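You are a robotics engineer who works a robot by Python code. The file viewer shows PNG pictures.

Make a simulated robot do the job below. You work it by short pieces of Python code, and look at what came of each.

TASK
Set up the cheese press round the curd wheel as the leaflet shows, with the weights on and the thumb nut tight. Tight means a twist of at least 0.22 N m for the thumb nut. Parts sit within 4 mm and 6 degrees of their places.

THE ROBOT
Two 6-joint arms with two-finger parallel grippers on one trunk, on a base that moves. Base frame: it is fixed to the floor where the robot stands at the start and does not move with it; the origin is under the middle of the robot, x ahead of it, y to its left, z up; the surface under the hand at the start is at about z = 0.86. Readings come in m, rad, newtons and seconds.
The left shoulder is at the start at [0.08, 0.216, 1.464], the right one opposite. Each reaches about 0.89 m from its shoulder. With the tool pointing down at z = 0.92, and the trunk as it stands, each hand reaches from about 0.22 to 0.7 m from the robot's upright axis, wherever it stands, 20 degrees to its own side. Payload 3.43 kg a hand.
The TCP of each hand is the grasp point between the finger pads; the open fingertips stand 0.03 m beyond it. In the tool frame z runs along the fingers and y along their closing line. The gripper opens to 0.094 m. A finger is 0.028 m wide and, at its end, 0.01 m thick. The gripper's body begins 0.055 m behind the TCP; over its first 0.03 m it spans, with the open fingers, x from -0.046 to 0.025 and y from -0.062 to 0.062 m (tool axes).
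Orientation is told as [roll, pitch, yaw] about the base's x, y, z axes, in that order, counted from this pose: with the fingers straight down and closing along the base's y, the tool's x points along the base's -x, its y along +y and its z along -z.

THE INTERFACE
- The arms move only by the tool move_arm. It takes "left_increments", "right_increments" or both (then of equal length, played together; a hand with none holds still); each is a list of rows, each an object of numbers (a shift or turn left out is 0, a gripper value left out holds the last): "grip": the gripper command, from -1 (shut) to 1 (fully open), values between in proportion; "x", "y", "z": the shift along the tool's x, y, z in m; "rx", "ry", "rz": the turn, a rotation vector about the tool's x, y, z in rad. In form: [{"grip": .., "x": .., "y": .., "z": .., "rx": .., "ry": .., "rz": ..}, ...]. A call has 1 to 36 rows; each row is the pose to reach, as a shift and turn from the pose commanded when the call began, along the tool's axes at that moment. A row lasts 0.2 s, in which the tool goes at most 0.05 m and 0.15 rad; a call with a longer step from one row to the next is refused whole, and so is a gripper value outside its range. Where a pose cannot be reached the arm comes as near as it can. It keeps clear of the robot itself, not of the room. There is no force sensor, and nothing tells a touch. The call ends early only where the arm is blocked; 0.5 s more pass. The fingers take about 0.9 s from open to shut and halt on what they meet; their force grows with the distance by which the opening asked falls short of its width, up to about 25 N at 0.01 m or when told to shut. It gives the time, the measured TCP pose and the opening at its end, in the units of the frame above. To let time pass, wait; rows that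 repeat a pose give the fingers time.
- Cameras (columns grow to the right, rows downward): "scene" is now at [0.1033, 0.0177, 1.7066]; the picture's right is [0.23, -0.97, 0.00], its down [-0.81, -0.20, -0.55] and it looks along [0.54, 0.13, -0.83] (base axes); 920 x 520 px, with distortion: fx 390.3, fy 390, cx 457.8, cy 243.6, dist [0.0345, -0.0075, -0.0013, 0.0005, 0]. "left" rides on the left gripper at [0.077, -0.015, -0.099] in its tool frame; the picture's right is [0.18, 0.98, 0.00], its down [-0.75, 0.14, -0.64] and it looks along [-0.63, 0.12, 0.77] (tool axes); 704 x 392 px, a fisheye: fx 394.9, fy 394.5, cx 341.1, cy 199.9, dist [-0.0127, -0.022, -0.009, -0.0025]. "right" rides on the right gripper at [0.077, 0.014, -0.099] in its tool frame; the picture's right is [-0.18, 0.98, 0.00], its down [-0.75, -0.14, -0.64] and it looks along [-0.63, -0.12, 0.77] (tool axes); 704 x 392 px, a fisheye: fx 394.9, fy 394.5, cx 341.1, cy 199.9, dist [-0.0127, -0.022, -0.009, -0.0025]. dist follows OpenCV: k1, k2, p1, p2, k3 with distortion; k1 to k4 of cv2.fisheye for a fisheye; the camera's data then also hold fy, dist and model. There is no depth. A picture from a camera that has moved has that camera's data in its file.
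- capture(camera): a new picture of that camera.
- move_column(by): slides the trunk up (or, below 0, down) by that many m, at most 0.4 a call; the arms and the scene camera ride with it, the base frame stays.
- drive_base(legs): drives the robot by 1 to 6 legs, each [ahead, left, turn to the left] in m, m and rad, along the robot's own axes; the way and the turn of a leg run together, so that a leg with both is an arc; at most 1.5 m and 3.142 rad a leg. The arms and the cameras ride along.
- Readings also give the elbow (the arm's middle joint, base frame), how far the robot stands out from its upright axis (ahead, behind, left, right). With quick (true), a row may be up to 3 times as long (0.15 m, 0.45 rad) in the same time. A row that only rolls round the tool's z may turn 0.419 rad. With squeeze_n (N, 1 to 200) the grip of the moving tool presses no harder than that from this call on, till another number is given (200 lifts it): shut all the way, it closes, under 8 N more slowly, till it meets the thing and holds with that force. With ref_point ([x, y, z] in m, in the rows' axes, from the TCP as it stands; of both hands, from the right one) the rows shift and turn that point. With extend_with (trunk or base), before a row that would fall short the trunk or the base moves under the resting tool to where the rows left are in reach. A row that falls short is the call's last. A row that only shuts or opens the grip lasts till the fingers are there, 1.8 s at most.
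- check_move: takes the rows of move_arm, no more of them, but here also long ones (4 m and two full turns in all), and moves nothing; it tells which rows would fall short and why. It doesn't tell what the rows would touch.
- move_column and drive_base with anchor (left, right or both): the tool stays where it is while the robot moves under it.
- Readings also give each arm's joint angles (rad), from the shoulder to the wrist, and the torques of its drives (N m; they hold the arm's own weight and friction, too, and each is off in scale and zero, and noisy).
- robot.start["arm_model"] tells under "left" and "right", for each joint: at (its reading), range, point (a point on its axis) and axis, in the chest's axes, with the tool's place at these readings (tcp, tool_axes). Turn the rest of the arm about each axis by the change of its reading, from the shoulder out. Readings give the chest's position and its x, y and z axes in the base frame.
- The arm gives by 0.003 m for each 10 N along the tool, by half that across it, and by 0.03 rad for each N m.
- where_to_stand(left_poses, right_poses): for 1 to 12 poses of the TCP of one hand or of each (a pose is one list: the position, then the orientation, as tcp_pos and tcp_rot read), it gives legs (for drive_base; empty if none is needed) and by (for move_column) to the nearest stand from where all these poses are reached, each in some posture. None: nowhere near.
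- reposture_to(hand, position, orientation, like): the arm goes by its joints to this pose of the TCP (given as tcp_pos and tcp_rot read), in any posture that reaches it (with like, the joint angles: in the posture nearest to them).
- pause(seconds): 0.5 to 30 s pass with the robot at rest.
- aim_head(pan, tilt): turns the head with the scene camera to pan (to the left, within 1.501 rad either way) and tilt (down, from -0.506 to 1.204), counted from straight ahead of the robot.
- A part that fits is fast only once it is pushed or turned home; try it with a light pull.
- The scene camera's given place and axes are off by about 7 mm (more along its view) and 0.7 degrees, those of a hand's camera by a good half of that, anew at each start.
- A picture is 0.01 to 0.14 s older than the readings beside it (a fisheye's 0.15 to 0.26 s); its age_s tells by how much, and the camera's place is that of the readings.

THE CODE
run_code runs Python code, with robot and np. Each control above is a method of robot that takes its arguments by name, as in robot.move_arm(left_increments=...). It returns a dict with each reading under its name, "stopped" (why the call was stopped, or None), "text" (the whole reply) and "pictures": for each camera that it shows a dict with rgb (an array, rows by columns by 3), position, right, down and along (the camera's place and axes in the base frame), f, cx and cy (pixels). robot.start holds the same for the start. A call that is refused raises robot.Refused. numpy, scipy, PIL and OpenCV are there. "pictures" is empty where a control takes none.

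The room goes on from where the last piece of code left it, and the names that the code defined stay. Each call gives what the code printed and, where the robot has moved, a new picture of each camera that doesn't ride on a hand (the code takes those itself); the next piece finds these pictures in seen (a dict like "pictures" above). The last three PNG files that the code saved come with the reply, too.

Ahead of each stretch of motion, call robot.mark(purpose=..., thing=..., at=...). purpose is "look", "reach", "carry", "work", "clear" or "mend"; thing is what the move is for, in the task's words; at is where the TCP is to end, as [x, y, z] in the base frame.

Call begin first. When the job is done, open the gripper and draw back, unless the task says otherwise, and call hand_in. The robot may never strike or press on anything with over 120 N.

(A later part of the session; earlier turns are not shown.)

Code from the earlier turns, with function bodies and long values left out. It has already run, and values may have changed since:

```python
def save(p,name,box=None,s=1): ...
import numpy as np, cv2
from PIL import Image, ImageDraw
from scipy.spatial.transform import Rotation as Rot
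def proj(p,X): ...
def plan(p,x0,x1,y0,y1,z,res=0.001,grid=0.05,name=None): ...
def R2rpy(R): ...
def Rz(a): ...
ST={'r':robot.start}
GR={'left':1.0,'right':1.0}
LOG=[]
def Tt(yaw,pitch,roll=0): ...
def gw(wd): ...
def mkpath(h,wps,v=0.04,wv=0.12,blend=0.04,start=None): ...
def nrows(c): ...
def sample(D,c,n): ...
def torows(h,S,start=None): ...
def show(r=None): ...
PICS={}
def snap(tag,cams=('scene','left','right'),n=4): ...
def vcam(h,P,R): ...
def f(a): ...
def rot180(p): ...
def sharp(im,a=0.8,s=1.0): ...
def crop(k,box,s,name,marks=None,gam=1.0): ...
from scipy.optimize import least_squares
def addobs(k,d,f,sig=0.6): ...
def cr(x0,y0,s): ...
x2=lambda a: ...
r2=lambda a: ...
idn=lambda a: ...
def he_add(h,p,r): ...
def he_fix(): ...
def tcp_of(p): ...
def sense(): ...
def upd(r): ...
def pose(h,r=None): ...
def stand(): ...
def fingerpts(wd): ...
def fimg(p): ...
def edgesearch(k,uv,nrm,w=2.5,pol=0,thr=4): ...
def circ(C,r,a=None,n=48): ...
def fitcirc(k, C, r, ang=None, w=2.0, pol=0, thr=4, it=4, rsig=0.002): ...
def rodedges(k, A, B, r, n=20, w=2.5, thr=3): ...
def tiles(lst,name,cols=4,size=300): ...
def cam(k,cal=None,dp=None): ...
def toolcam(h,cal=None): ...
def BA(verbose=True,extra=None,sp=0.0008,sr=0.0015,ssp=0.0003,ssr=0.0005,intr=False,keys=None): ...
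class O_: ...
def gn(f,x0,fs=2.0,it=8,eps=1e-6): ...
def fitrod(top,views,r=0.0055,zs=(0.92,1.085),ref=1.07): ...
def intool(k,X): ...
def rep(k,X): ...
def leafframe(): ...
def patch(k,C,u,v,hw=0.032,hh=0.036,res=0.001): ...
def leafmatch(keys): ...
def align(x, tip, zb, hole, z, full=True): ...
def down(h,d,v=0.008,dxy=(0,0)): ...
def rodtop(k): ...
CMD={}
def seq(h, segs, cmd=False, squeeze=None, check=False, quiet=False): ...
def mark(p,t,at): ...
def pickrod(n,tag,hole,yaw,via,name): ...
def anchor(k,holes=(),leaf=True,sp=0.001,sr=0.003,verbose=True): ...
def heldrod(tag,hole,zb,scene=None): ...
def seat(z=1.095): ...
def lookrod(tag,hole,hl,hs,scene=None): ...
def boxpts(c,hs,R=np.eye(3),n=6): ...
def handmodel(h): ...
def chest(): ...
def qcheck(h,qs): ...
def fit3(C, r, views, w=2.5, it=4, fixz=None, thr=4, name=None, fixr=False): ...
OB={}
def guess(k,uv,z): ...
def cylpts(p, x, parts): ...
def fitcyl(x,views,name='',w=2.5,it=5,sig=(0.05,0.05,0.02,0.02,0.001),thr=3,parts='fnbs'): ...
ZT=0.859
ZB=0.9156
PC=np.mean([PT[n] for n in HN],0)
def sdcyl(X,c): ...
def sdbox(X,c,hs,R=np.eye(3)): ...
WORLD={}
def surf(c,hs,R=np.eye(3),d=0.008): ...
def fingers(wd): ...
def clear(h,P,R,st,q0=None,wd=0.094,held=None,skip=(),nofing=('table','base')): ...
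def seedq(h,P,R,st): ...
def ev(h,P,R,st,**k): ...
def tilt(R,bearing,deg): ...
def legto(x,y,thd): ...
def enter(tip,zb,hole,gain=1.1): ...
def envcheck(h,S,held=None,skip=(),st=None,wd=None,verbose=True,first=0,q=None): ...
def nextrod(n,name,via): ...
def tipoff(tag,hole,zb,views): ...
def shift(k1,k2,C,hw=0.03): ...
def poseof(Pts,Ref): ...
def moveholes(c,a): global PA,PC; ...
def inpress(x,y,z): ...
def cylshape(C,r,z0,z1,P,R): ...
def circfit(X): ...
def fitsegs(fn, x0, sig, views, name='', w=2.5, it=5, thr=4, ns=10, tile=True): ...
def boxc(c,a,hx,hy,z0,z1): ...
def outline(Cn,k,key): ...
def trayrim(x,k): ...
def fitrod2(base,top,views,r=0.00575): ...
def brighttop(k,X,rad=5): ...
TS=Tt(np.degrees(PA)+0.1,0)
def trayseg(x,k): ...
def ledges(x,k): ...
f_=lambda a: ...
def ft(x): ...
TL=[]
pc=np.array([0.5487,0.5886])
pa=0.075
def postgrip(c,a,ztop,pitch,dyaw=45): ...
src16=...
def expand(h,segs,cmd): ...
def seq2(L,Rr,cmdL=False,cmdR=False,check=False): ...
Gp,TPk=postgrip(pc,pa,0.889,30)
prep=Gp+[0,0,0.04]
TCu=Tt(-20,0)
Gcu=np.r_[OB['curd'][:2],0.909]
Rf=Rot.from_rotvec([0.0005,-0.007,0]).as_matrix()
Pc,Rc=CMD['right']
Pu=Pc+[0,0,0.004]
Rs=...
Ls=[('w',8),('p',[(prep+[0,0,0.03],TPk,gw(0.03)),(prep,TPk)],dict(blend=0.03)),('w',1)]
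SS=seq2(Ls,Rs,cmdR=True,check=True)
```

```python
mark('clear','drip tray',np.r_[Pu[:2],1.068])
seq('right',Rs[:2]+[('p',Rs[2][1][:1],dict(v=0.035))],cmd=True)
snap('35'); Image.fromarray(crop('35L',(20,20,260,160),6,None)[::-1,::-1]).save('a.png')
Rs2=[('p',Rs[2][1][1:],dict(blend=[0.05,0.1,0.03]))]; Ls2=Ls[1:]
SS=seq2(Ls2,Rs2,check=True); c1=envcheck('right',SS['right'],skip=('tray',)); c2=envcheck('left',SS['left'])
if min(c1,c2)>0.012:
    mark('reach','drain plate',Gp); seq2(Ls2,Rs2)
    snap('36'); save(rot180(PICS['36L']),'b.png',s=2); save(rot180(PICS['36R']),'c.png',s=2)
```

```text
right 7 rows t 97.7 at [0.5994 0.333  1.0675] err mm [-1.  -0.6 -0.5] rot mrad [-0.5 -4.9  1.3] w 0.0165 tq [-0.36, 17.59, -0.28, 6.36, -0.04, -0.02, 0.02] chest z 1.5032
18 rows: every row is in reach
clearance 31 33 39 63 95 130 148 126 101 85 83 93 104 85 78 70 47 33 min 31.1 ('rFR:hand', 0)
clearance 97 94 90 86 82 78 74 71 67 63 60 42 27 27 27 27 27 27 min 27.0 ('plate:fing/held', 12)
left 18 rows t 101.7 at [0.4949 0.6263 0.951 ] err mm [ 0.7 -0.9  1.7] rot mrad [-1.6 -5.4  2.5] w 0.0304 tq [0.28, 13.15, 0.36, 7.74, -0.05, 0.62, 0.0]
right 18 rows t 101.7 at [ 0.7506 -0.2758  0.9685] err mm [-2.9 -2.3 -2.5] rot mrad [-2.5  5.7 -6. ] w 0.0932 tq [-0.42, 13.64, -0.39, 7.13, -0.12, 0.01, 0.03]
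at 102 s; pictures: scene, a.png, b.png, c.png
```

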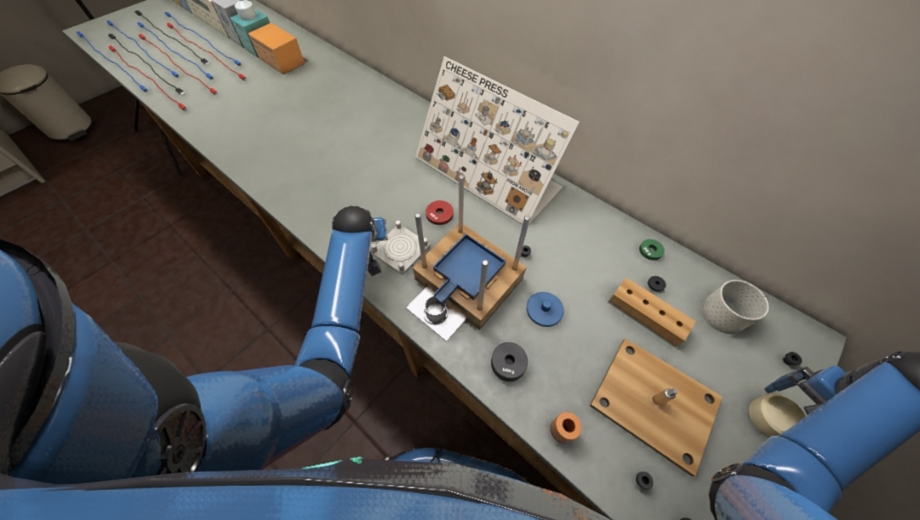

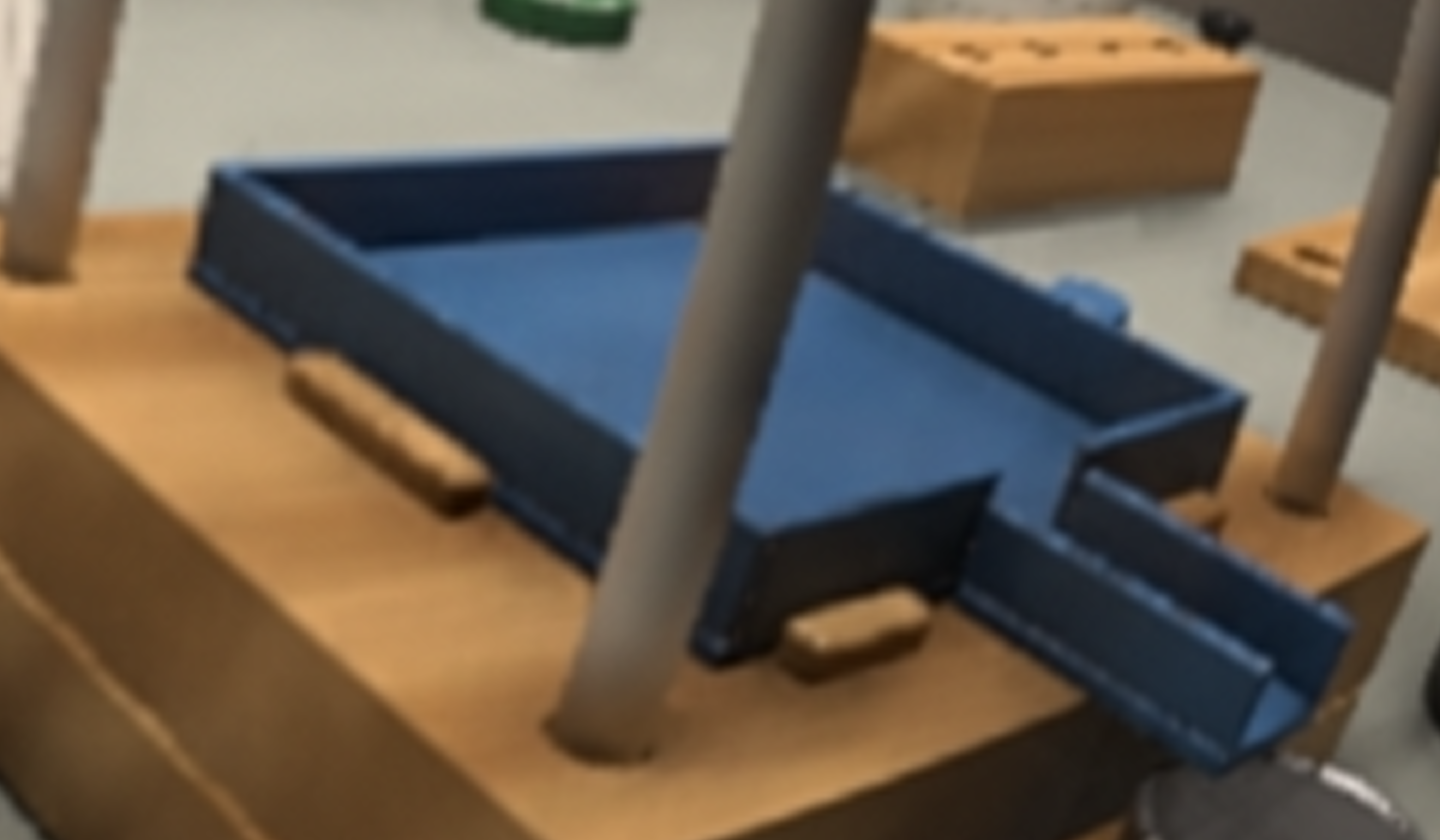

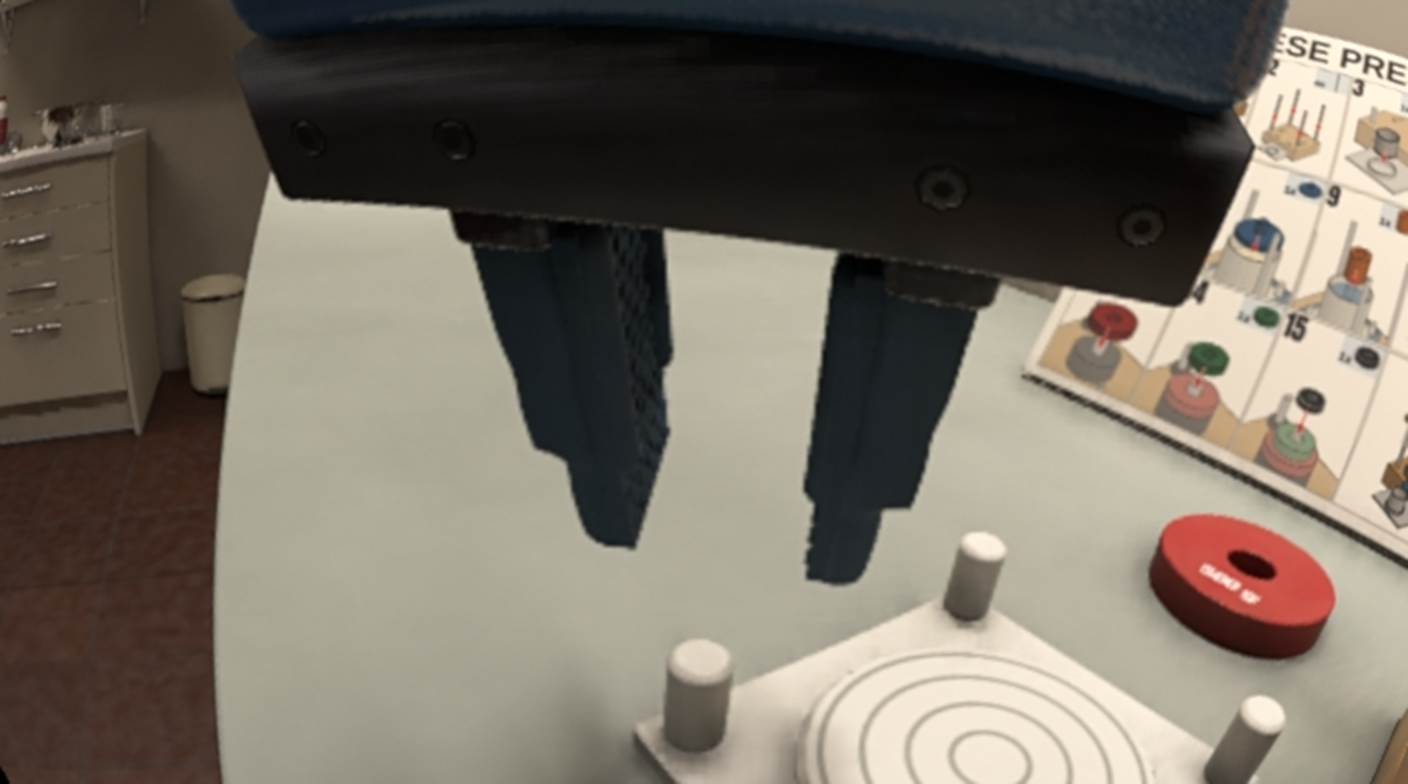

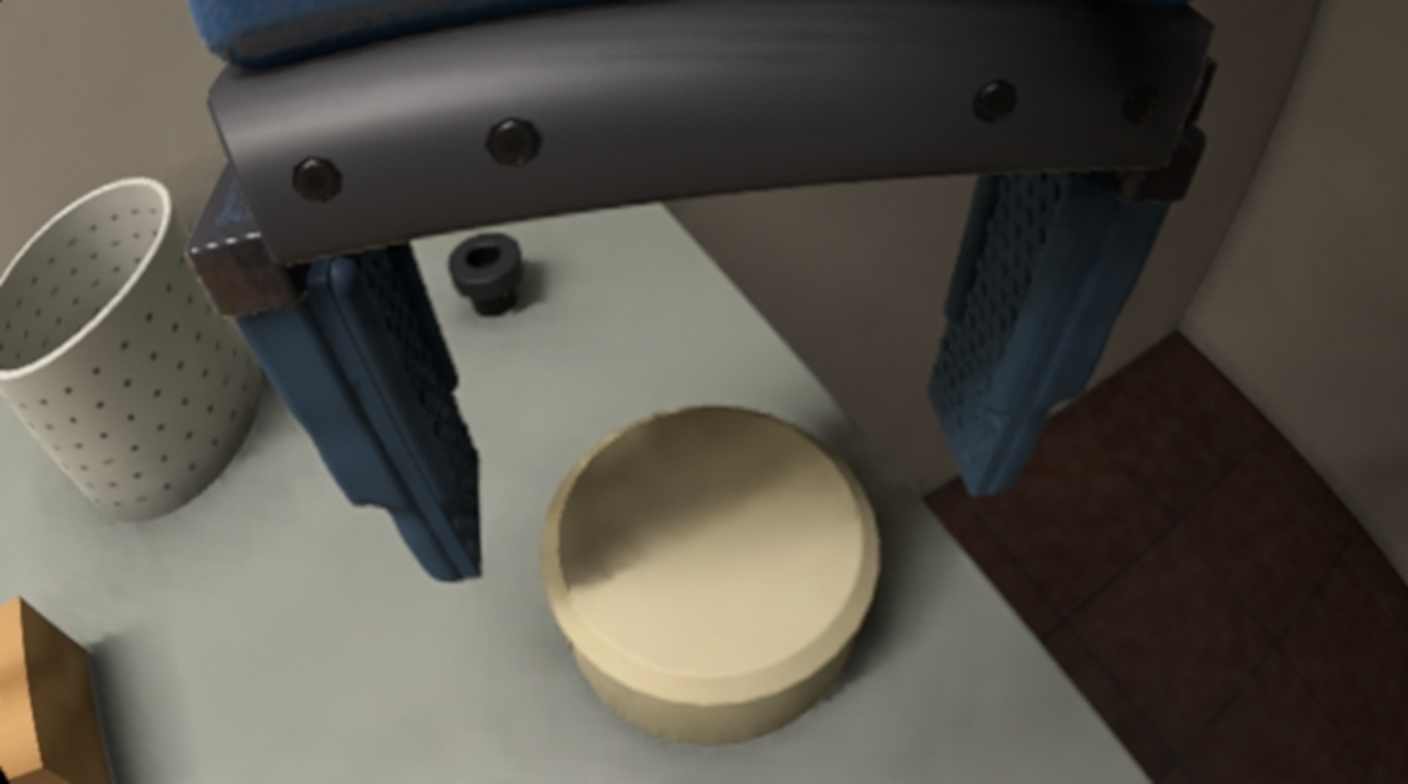

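```python
anchor('36S'); anchor('35S'); anchor('36L'); TL=[]
t5=fitsegs(lambda x,k:outline(boxc(x[:2],x[2],x[4],x[4],x[3],x[3]+0.0172),k,'tray5'),(0.600,0.3935,0.02,ZB,0.0615),(.02,.02,.1,.0003,.002),['36S'],'tray',w=2,ns=16)
for n in ('pNL','pFL','pFR'):
    OB[n]=fitcyl((*OB[n][:2],0.889,0.0063,0.864),[('36L','fnsb' if n!='pFR' else 'fns')],n,sig=(.01,.01,.0007,.0003,.002),w=4)
cu=fitcyl((0.7535,-0.2735,0.905,0.039,ZT),[('36R','nbs')],'curd',sig=(.02,.02,.005,.003,.0005),w=5)
tiles(TL,'a.png',3,450)
Image.fromarray(plan(cam('36S'),0.45,0.71,0.27,0.52,ZB+0.0172,0.00025,0.02)).save('b.png')
print(rep('36L',np.r_[OB['pNL'][:2],0.889]))
```

```text
36S anchored on 18 [] [ 0.   0.1  0.1 -0.3  0.2  0. ] res px 0.05
35S anchored on 12 [] [ 0.   0.1  0.1 -0.3  0.2  0. ] res px 0.05
36L anchored on 4 [] [ 0.6 -1.2 -0.3  3.7  1.8  1. ] res px 0.31
tray     [0.5991 0.393  0.021  0.9156 0.0615] rms 0.18 [('36S', 88)]
pNL      [0.4972 0.6321 0.8891 0.0069 0.8635] rms 0.38 [('36L', 54)]
pFL      [0.5914 0.6391 0.889  0.0067 0.8672] rms 0.4 [('36L', 67)]
pFR      [0.5984 0.5451 0.889  0.0068 0.864 ] rms 0.5 [('36L', 49)]
curd     [ 0.7571 -0.2769  0.8995  0.0403  0.859 ] rms 0.27 [('36R', 41)]
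[0.4984 0.6326 0.8906]
at 102 s; pictures: a.png, b.png
```

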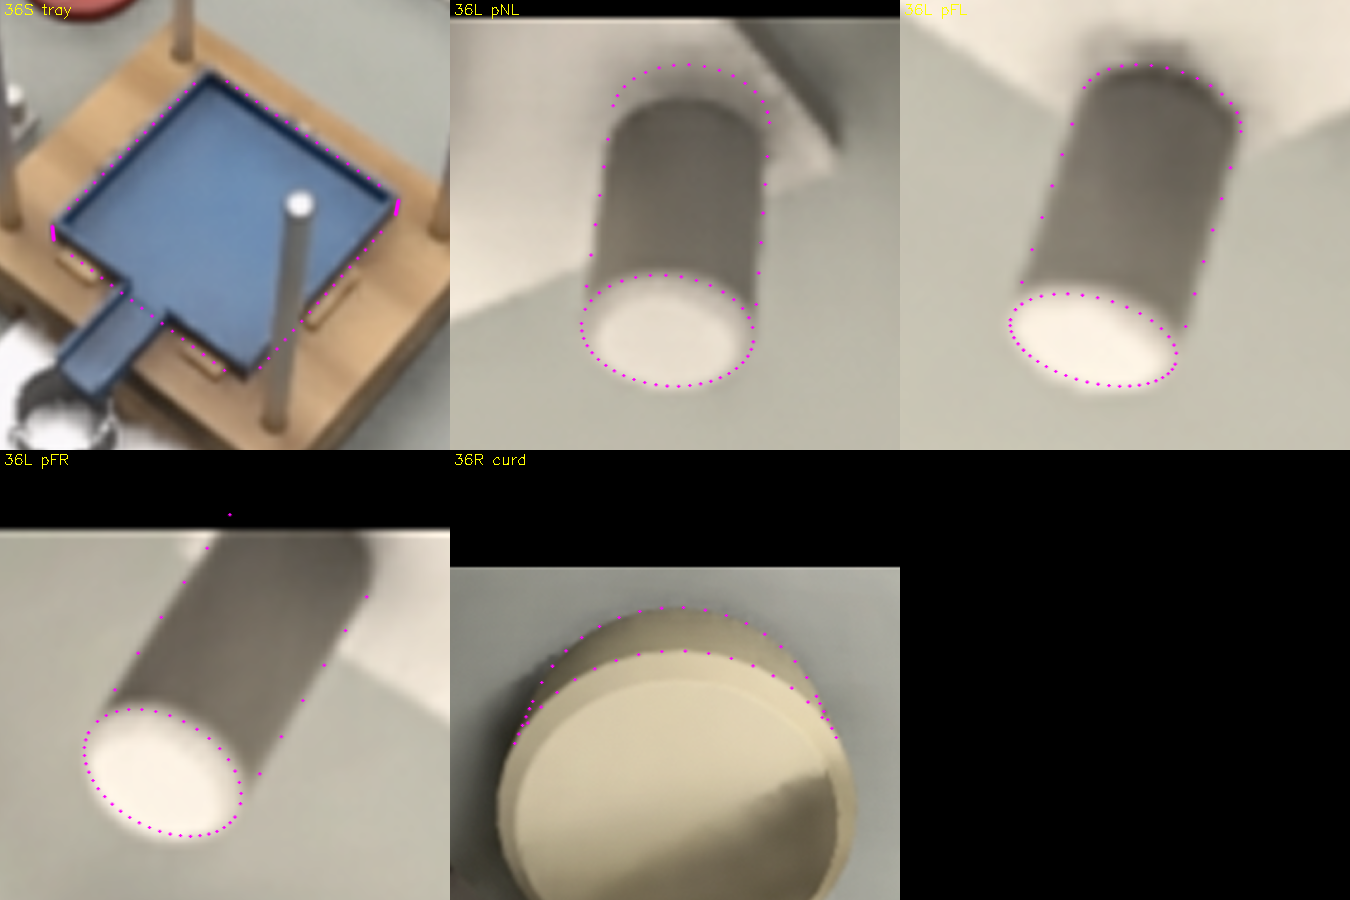

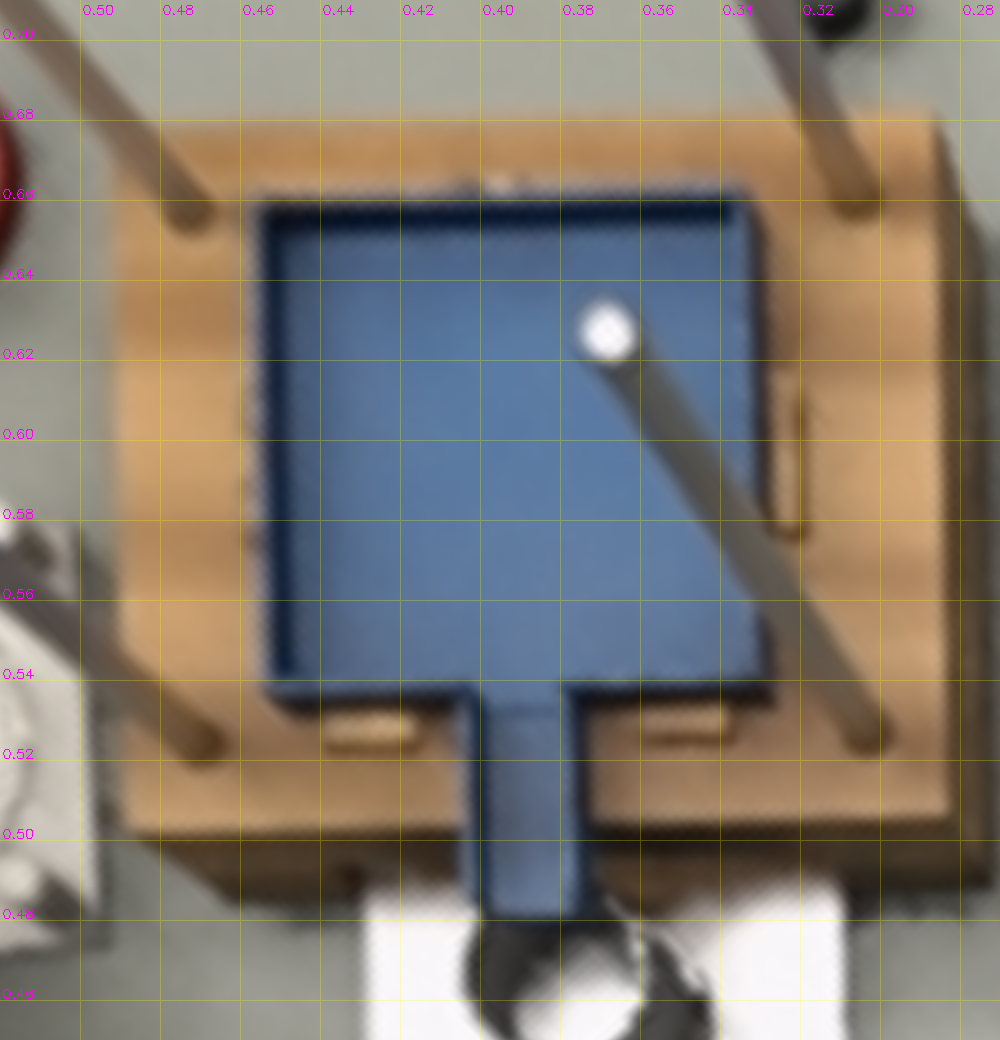

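```python
post=np.array([0.4979,0.6324,0.8895]); fw=Rz(pa+np.radians(45))[:,0]
Gp=post-[0,0,0.0125]-0.003*fw-TPk@[0.0135,0,0.03]
seq('left',[('p',[(Gp,TPk)],dict(v=0.02)),('g',-1)],squeeze=200)
snap('37',('left',)); print(ST['r']['left_gripper_width'])
if 0.010<ST['r']['left_gripper_width']<0.017:
    mark('carry','drain plate',(0.547,0.435,0.969))
    Pc,Rc=CMD['left']; seq('left',[('p',[(Pc+[0,0,0.03],Rc)],dict(v=0.015))],cmd=True); snap('38',('left','scene'))
    save(rot180(PICS['38L']),'b.png',s=2)
save(rot180(PICS['37L']),'a.png',s=2)
```

```text
left 5 rows t 103.4 at [0.4939 0.6271 0.9072] err mm [ 0.1 -0.5 -2.5] rot mrad [4.8 1.8 2.7] w 0.0131 tq [0.33, 12.99, 0.22, 7.35, -0.06, 0.59, -0.02] chest z 1.5032
0.0131
left 4 rows t 104.8 at [0.4958 0.6269 0.9374] err mm [ 2.  -0.7 -2.4] rot mrad [4.7 3.6 2.6] w 0.013 tq [0.56, 13.64, 0.18, 8.25, 0.0, 0.69, 0.02] chest z 1.5032
at 105 s; pictures: scene, b.png, a.png
```

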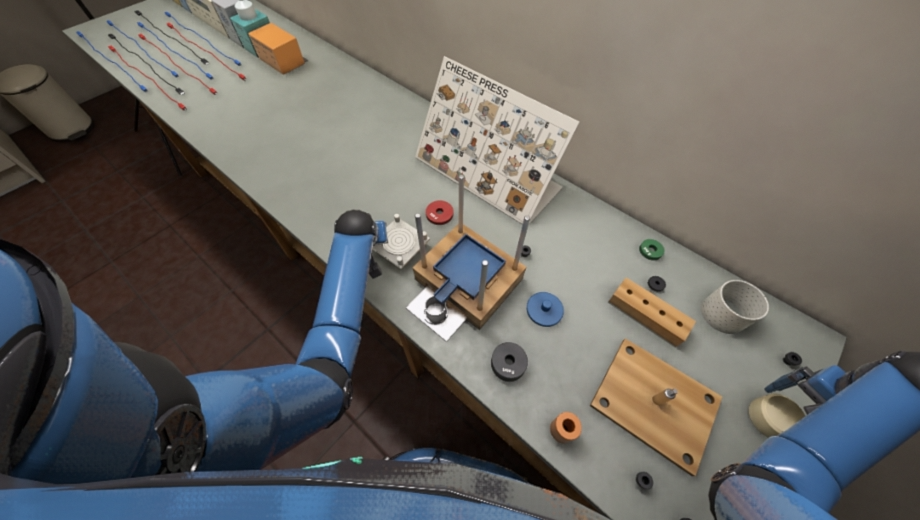

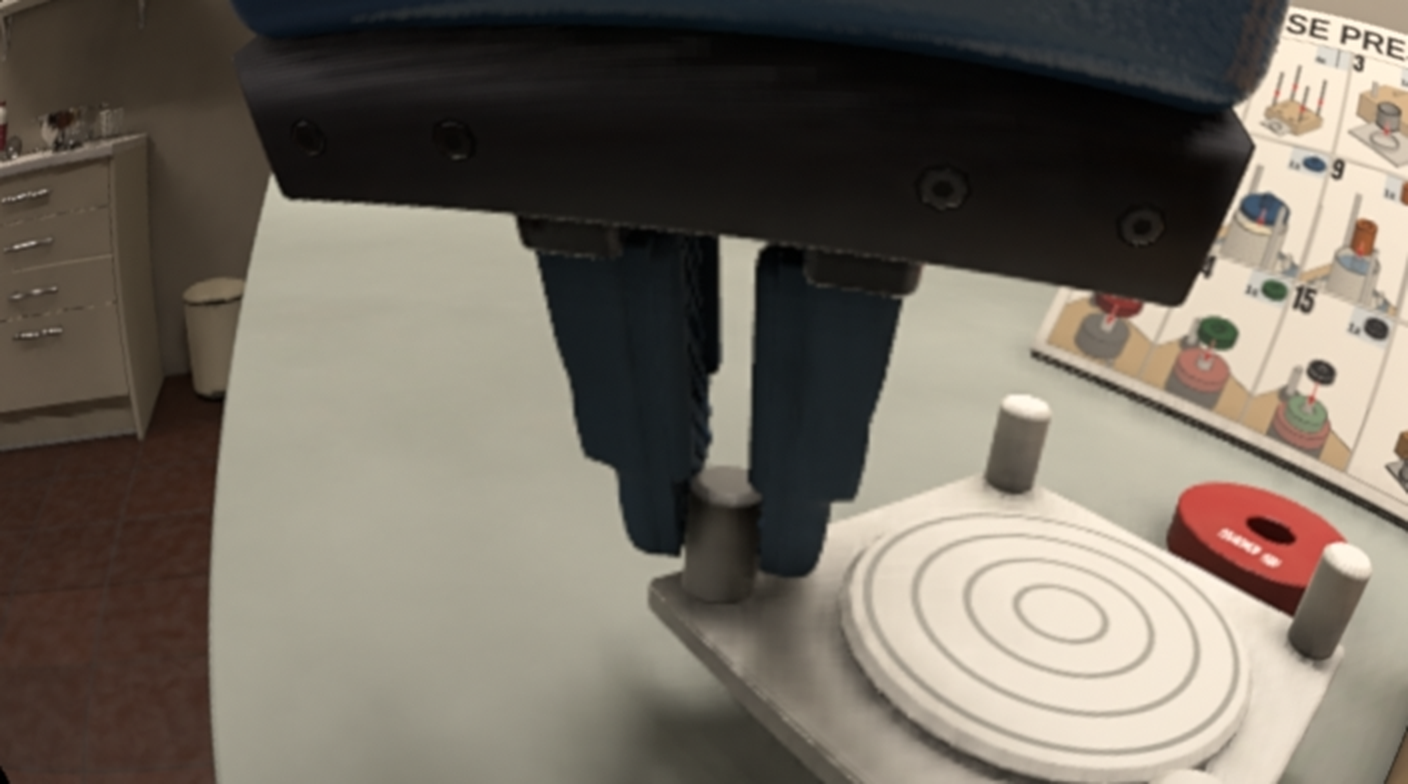

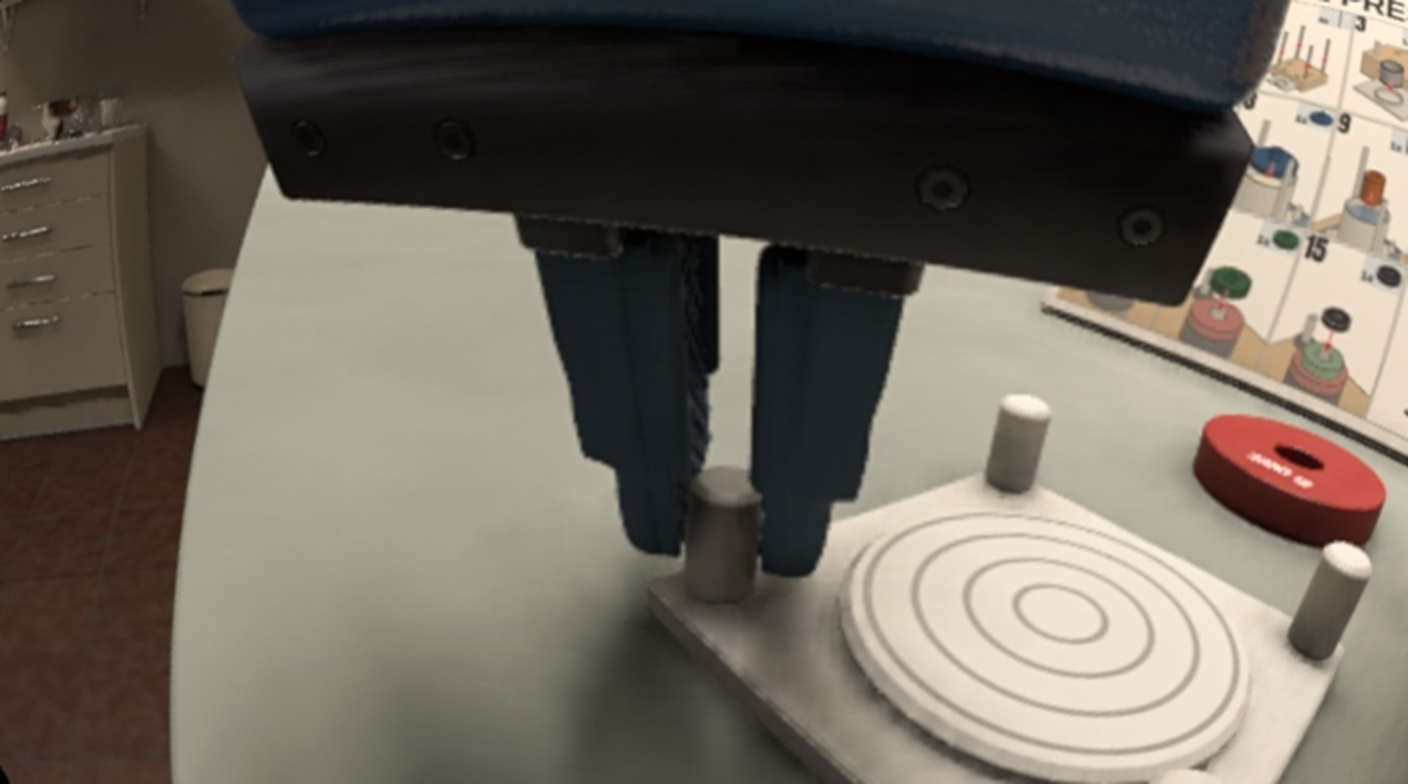

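```python
def fitplate(k,x0,posts=((-1,1),(1,1),(1,-1)),w=3):
    x=np.array(x0,float); p=cam(k)
    def pts(y):
        A=[];B=[]
        for sx,sy in posts:
            c=y[:2]+Rz(y[2])[:2,:2]@[sx*0.047,sy*0.047]; a,b=cylpts(p,np.r_[c,y[3]-0.0006,0.0068,y[3]-0.0215],'fsb'); A.append(a); B.append(b)
        return np.vstack(A),np.vstack(B)
    for t in range(5):
        A,B=pts(x); uv=proj(p,A); tg=proj(p,B)-uv; n=np.c_[tg[:,1],-tg[:,0]]; n/=np.linalg.norm(n,axis=1,keepdims=True)
        off,ok,st_=edgesearch(k,uv,n,w if t<3 else 1.5,0,4); E=(uv+n*off[:,None])[ok]
        o=least_squares(lambda y:((proj(p,pts(y)[0][ok])-E)*n[ok]).sum(1),x,loss='cauchy',f_scale=0.5,x_scale=0.001); x=o.x
    print(k,x,np.median(np.abs(o.fun)).round(2),ok.sum()); return x,proj(p,pts(x)[0])
xp,uv=fitplate('38L',(pc[0]+0.001,pc[1],pa,0.9195),w=5)
Image.fromarray(crop('38L',(0,60,400,220),3.5,None,uv)[::-1,::-1]).save('a.png')
P,R=pose('left'); Tpl=(R.T@(np.r_[xp[:2],xp[3]-0.0305]-P),R.T@Rz(xp[2])); print(Tpl)
TPs=Rz(t5[2])@Tpl[1].T; Gq=np.r_[t5[:2],ZB+0.003]-TPs@Tpl[0]; print(Gq,np.degrees(R2rpy(TPs)))
held=Tpl[0]+np.r_[surf((0,0,0.004),(0.057,0.057,0.004),d=0.012),[(sx*0.047,sy*0.047,0.03) for sx in (-1,1) for sy in (-1,1)]]@Tpl[1].T
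WORLD.pop('plate',None)
A=[('p',[(P+[0,0,0.225],R),(np.r_[(P[:2]+Gq[:2])/2,1.19],TPs),(np.r_[Gq[:2],1.185],TPs),(Gq+[0,0,0.024],TPs)],dict(blend=[0.04,0.05,0.015]))]
B=[('p',[(np.r_[P[0]-0.03,P[1],1.0],R),((0.395,0.60,1.0),TPs),((0.395,Gq[1]-0.008,1.0),TPs),((Gq[0]-0.005,Gq[1]-0.008,1.0),TPs),(Gq+[0,0,0.024],TPs)],dict(blend=[0.03,0.04,0.03,0.005]))]
for sg in (A,B):
    S=seq('left',sg,check=True); envcheck('left',S,held=held,wd=0.013,nofing=('table',))
```

```text
38L [0.5499 0.5881 0.0716 0.9206] 0.37 109
(array([ 0.0185, -0.0666,  0.0434]), array([[-0.6104, -0.6135, -0.5011],
       [-0.7113,  0.7029,  0.0058],
       [ 0.3486,  0.3599, -0.8654]]))
[0.547  0.4345 0.9659] [  0.3833 -30.0698  46.3533]
17 rows: every row is in reach
Traceback (most recent call last):
  File "code92", line 23, in <module>
    S=seq('left',sg,check=True); envcheck('left',S,held=held,wd=0.013,nofing=('table',))
                                 ~~~~~~~~^^^^^^^^^^^^^^^^^^^^^^^^^^^^^^^^^^^^^^^^^^^^^^^
TypeError: envcheck() got an unexpected keyword argument 'nofing'
at 105 s; pictures: scene, a.png
```

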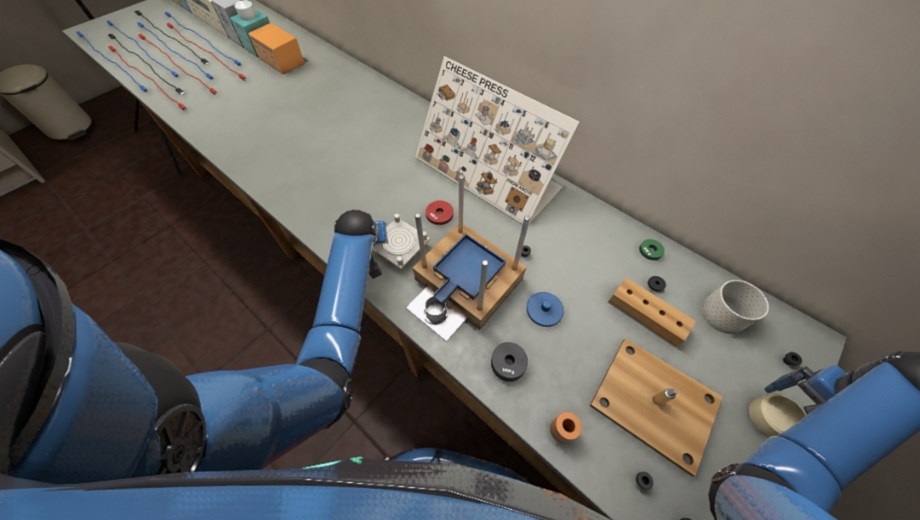

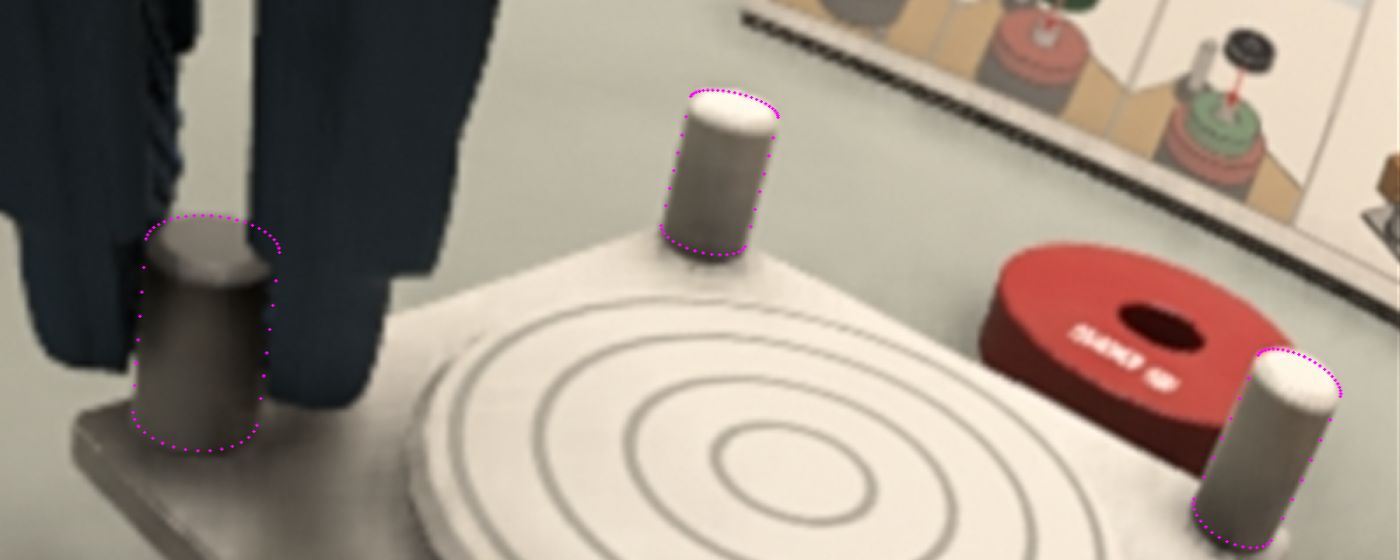

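```python
import inspect
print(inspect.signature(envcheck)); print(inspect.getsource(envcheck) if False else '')
print(A)
print(Gq, TPs, Tpl)
print(pose('L') if False else '')
show()
```

```text
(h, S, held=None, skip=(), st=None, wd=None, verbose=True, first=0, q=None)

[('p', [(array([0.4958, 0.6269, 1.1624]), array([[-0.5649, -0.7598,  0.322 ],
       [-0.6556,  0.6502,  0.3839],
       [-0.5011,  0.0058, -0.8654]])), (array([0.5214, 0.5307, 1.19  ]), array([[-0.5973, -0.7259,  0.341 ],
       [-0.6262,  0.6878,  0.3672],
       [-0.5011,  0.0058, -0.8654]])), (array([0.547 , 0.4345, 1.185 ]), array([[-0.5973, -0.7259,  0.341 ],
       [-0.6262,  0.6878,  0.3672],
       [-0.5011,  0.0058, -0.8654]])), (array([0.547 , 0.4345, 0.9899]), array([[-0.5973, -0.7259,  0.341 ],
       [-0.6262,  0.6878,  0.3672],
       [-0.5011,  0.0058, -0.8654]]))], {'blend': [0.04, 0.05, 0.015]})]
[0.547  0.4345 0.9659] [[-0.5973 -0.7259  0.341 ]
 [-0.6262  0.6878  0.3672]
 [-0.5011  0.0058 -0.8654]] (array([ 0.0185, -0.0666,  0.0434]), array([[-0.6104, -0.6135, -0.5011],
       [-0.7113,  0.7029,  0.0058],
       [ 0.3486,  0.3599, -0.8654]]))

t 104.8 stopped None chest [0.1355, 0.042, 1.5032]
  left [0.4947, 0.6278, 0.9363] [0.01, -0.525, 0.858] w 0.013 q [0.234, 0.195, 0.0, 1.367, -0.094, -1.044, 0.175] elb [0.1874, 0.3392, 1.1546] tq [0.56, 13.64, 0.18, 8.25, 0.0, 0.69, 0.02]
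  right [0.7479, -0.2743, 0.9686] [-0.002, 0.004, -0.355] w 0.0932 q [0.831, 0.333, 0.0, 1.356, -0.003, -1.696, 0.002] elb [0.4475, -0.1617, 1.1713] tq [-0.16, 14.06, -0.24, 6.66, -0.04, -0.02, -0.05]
at 105 s; pictures: none, as the robot has not moved
```

```python
for k,v in WORLD.items(): print(k, np.round(v[1],4), np.round(v[2],4) if len(v)>2 else '')
S=seq('left',A,check=True)
envcheck('left',S,held=held,wd=0.013)
print(held.shape)
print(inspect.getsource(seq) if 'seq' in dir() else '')
```

```text
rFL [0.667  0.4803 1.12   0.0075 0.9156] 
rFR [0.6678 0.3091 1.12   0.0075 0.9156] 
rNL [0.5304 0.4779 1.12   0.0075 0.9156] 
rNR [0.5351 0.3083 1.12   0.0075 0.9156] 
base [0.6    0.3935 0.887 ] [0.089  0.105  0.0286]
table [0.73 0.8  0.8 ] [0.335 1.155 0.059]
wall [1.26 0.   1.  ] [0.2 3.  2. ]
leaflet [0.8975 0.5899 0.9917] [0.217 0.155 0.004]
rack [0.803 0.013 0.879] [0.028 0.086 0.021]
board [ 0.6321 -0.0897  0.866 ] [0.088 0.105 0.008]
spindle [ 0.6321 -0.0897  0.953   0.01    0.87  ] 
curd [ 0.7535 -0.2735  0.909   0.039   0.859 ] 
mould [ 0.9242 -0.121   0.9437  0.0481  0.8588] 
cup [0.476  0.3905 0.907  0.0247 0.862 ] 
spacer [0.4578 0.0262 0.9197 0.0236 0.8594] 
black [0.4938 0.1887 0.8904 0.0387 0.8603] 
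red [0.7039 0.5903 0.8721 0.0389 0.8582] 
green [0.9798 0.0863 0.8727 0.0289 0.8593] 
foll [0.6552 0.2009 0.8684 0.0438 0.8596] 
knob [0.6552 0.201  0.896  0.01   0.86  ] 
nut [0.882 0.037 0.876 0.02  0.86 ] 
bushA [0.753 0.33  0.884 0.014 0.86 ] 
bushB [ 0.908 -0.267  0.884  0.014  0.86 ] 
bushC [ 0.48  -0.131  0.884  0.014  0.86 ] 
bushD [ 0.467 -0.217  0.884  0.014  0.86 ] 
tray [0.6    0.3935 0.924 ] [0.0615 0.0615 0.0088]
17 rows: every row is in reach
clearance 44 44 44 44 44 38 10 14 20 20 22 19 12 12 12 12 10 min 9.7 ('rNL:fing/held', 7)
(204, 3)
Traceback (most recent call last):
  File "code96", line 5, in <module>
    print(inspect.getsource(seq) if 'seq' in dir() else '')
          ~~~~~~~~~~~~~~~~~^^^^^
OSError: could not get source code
at 105 s; pictures: scene
```

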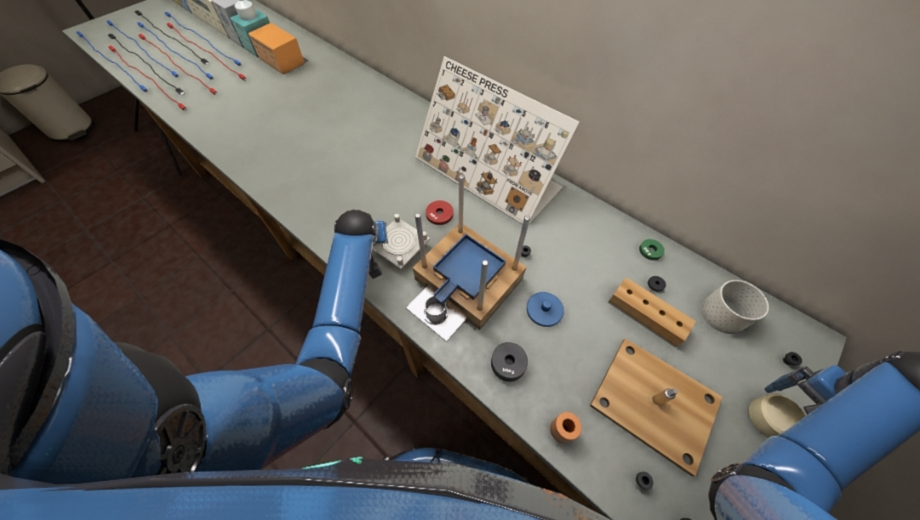

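```python
P0,R0=pose('left')
A=[('p',[(np.r_[P0[:2],1.20],A[0][1][0][1]),(np.array([0.5214,0.5307,1.205]),TPs),(np.array([0.547,0.4345,1.20]),TPs),(Gq+[0,0,0.024],TPs)],dict(blend=[0.04,0.05,0.02]))]
S=seq('left',A,check=True)
envcheck('left',S,held=held,wd=0.013)
for s in S: print(np.round(s[0],4))
```

```text
18 rows: every row is in reach
clearance 44 44 44 44 44 44 42 35 36 36 35 33 20 12 12 12 12 10 min 9.8 ('tray:fing/held', 17)
[0.4958 0.6269 0.9587]
[0.4958 0.6269 0.9974]
[0.4958 0.6269 1.0361]
[0.4958 0.6269 1.0749]
[0.4958 0.6269 1.1136]
[0.4958 0.6269 1.1523]
[0.4981 0.6184 1.1891]
[0.5071 0.5844 1.2022]
[0.5171 0.547  1.2036]
[0.527  0.5096 1.2035]
[0.537  0.4722 1.202 ]
[0.5462 0.4375 1.1927]
[0.547  0.4345 1.1545]
[0.547  0.4345 1.1157]
[0.547  0.4345 1.077 ]
[0.547  0.4345 1.0383]
[0.547  0.4345 1.0054]
[0.547  0.4345 0.9899]
at 105 s; pictures: scene
```

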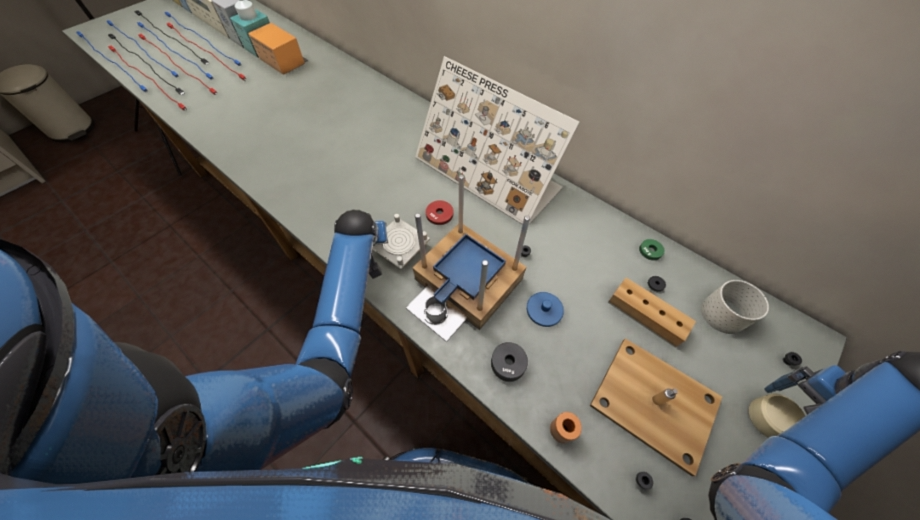

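```python
A=[('p',[(np.r_[P0[:2],1.20],A[0][1][0][1]),(np.array([0.5214,0.5307,1.205]),TPs),(np.array([0.547,0.4345,1.19]),TPs)],dict(blend=[0.04,0.05])),('p',[(Gq+[0,0,0.024],TPs)],dict(v=0.035)),('w',1)]
S=seq('left',A,check=True); envcheck('left',S,held=held,wd=0.013)
mark('carry','drain plate',Gq)
seq('left',A)
snap('39',('scene','left'))
save(PICS['39L']['rgb'],'a.png') if False else None
from PIL import Image
Image.fromarray(PICS['39L']['rgb']).save('a.png')
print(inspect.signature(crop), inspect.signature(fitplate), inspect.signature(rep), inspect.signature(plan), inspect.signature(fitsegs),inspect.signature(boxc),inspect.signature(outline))
```

```text
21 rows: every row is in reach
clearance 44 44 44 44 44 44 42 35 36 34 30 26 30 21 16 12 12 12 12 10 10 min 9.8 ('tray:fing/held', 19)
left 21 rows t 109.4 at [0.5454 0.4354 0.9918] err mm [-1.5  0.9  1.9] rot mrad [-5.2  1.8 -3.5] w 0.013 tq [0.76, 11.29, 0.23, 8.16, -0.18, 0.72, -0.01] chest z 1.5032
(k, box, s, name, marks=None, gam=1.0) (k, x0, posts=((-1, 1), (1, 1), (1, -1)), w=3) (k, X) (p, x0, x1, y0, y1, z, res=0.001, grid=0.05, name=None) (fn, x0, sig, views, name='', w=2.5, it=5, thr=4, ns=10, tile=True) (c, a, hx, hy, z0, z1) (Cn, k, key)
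at 109 s; pictures: scene, a.png
```

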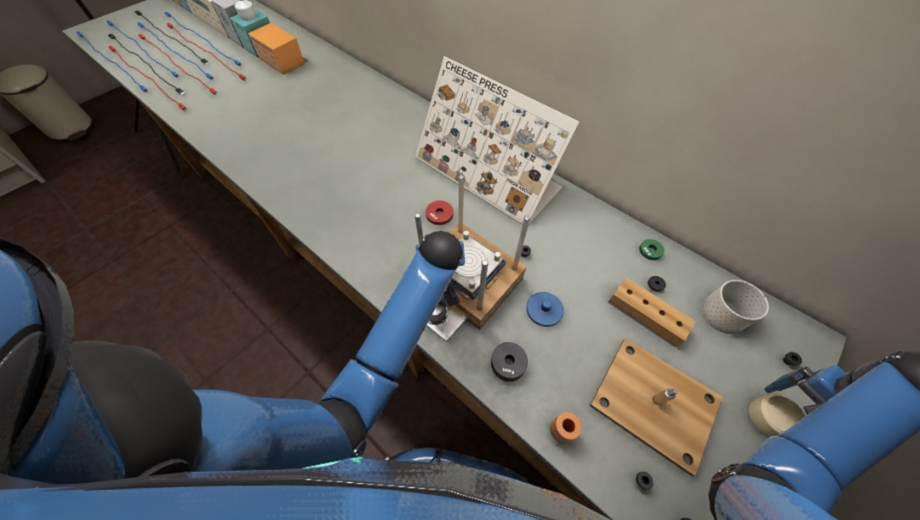

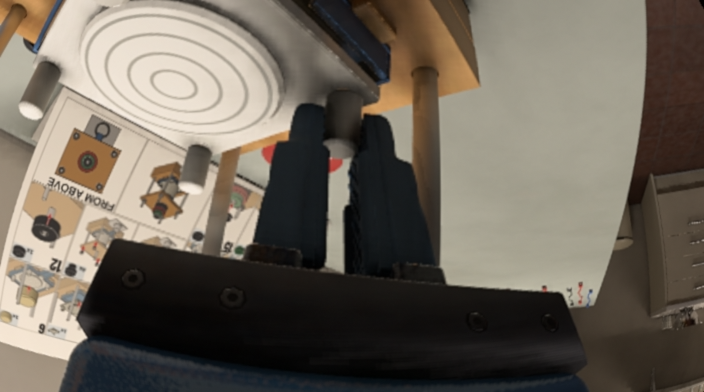

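```python
P,R=pose('left')
pc=P+R@Tpl[0]; Rp=R@Tpl[1]; print(pc, np.round(Rp,4), np.arctan2(Rp[1,0],Rp[0,0]))
print(t5)
def sq(c,a,h,z,n=12):
    cs=[np.r_[c[:2],0]+Rz(a)@[sx*h,sy*h,0]+[0,0,z] for sx,sy in((-1,-1),(1,-1),(1,1),(-1,1),(-1,-1))]
    return np.vstack([np.linspace(a_,b_,n) for a_,b_ in zip(cs[:-1],cs[1:])])
import cv2
def overlay(k,box,s,name,sets,gam=1.0,rot=False):
    img=PICS[k]['rgb']; x0,y0,x1,y1=box
    im=cv2.resize(img[y0:y1,x0:x1],None,fx=s,fy=s,interpolation=cv2.INTER_CUBIC)
    im=(255*(im/255.)**gam).astype(np.uint8).copy()
    for X,col in sets:
        U=np.atleast_2d(rep(k,X))
        for u in U:
            if np.all(np.isfinite(u)): cv2.circle(im,(int(round((u[0]-x0+0.5)*s-0.5)),int(round((u[1]-y0+0.5)*s-0.5))),1,col,-1)
    if rot: im=im[::-1,::-1]
    Image.fromarray(im).save(name)
print(rep('39S',pc), rep('39S',np.array([pc,pc])))
```

```text
[0.5973 0.3935 0.9446] [[ 0.9998 -0.0175  0.0018]
 [ 0.0175  0.9998  0.0052]
 [-0.0019 -0.0051  1.    ]] 0.017508140605288772
[0.5991 0.393  0.021  0.9156 0.0615]
Traceback (most recent call last):
  File "code99", line 18, in <module>
    print(rep('39S',pc), rep('39S',np.array([pc,pc])))
          ~~~^^^^^^^^^^
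  File "code24", line 5, in rep
    P,R=tcp_of(PICS[k]); return intool(k,X)@R.T+P
        ~~~~~~^^^^^^^^^
KeyError: 'scene'
at 109 s; pictures: none, as the robot has not moved
```

```python
def overlay(k,box,s,name,sets,gam=1.0,rot=False):
    p=cam(k); img=PICS[k]['rgb']; x0,y0,x1,y1=box
    im=cv2.resize(img[y0:y1,x0:x1],None,fx=s,fy=s,interpolation=cv2.INTER_CUBIC)
    im=(255*(im/255.)**gam).astype(np.uint8).copy()
    for X,col in sets:
        U=np.atleast_2d(proj(p,X))
        for u in U:
            if np.all(np.abs(u)<3000): cv2.circle(im,(int(round((u[0]-x0+0.5)*s-0.5)),int(round((u[1]-y0+0.5)*s-0.5))),1,col,-1)
    if rot: im=im[::-1,::-1]
    if name: Image.fromarray(np.ascontiguousarray(im)).save(name)
    return im
def circ(c,r,z=None,n=48):
    a=np.linspace(0,2*np.pi,n,endpoint=False); return np.c_[c[0]+r*np.cos(a),c[1]+r*np.sin(a),np.full(n,c[2] if z is None else z)]
anchor('39S')
ap=np.arctan2(Rp[1,0],Rp[0,0])
posts=[pc+Rp@[sx*0.047,sy*0.047,0.0305] for sx in(-1,1) for sy in(-1,1)]
sets=[(sq(t5,0.021,0.0615,0.933),(255,0,0)),(sq(pc,ap,0.057,pc[2]+0.006),(0,255,0)),(np.vstack([circ(q_,0.0068,n=12) for q_ in posts]),(255,0,255)),(sq(PC,0.02,0.0,0.9156),(255,255,0))]
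overlay('39S',(420,200,540,330),8,'a.png',sets,gam=0.8)
overlay('39L',(0,0,500,260),2.4,'b.png',sets,gam=0.6,rot=True)
```

```text
39S anchored on 18 [] [ 0.   0.1  0.1 -0.3  0.2  0. ] res px 0.05
at 109 s; pictures: a.png, b.png
```

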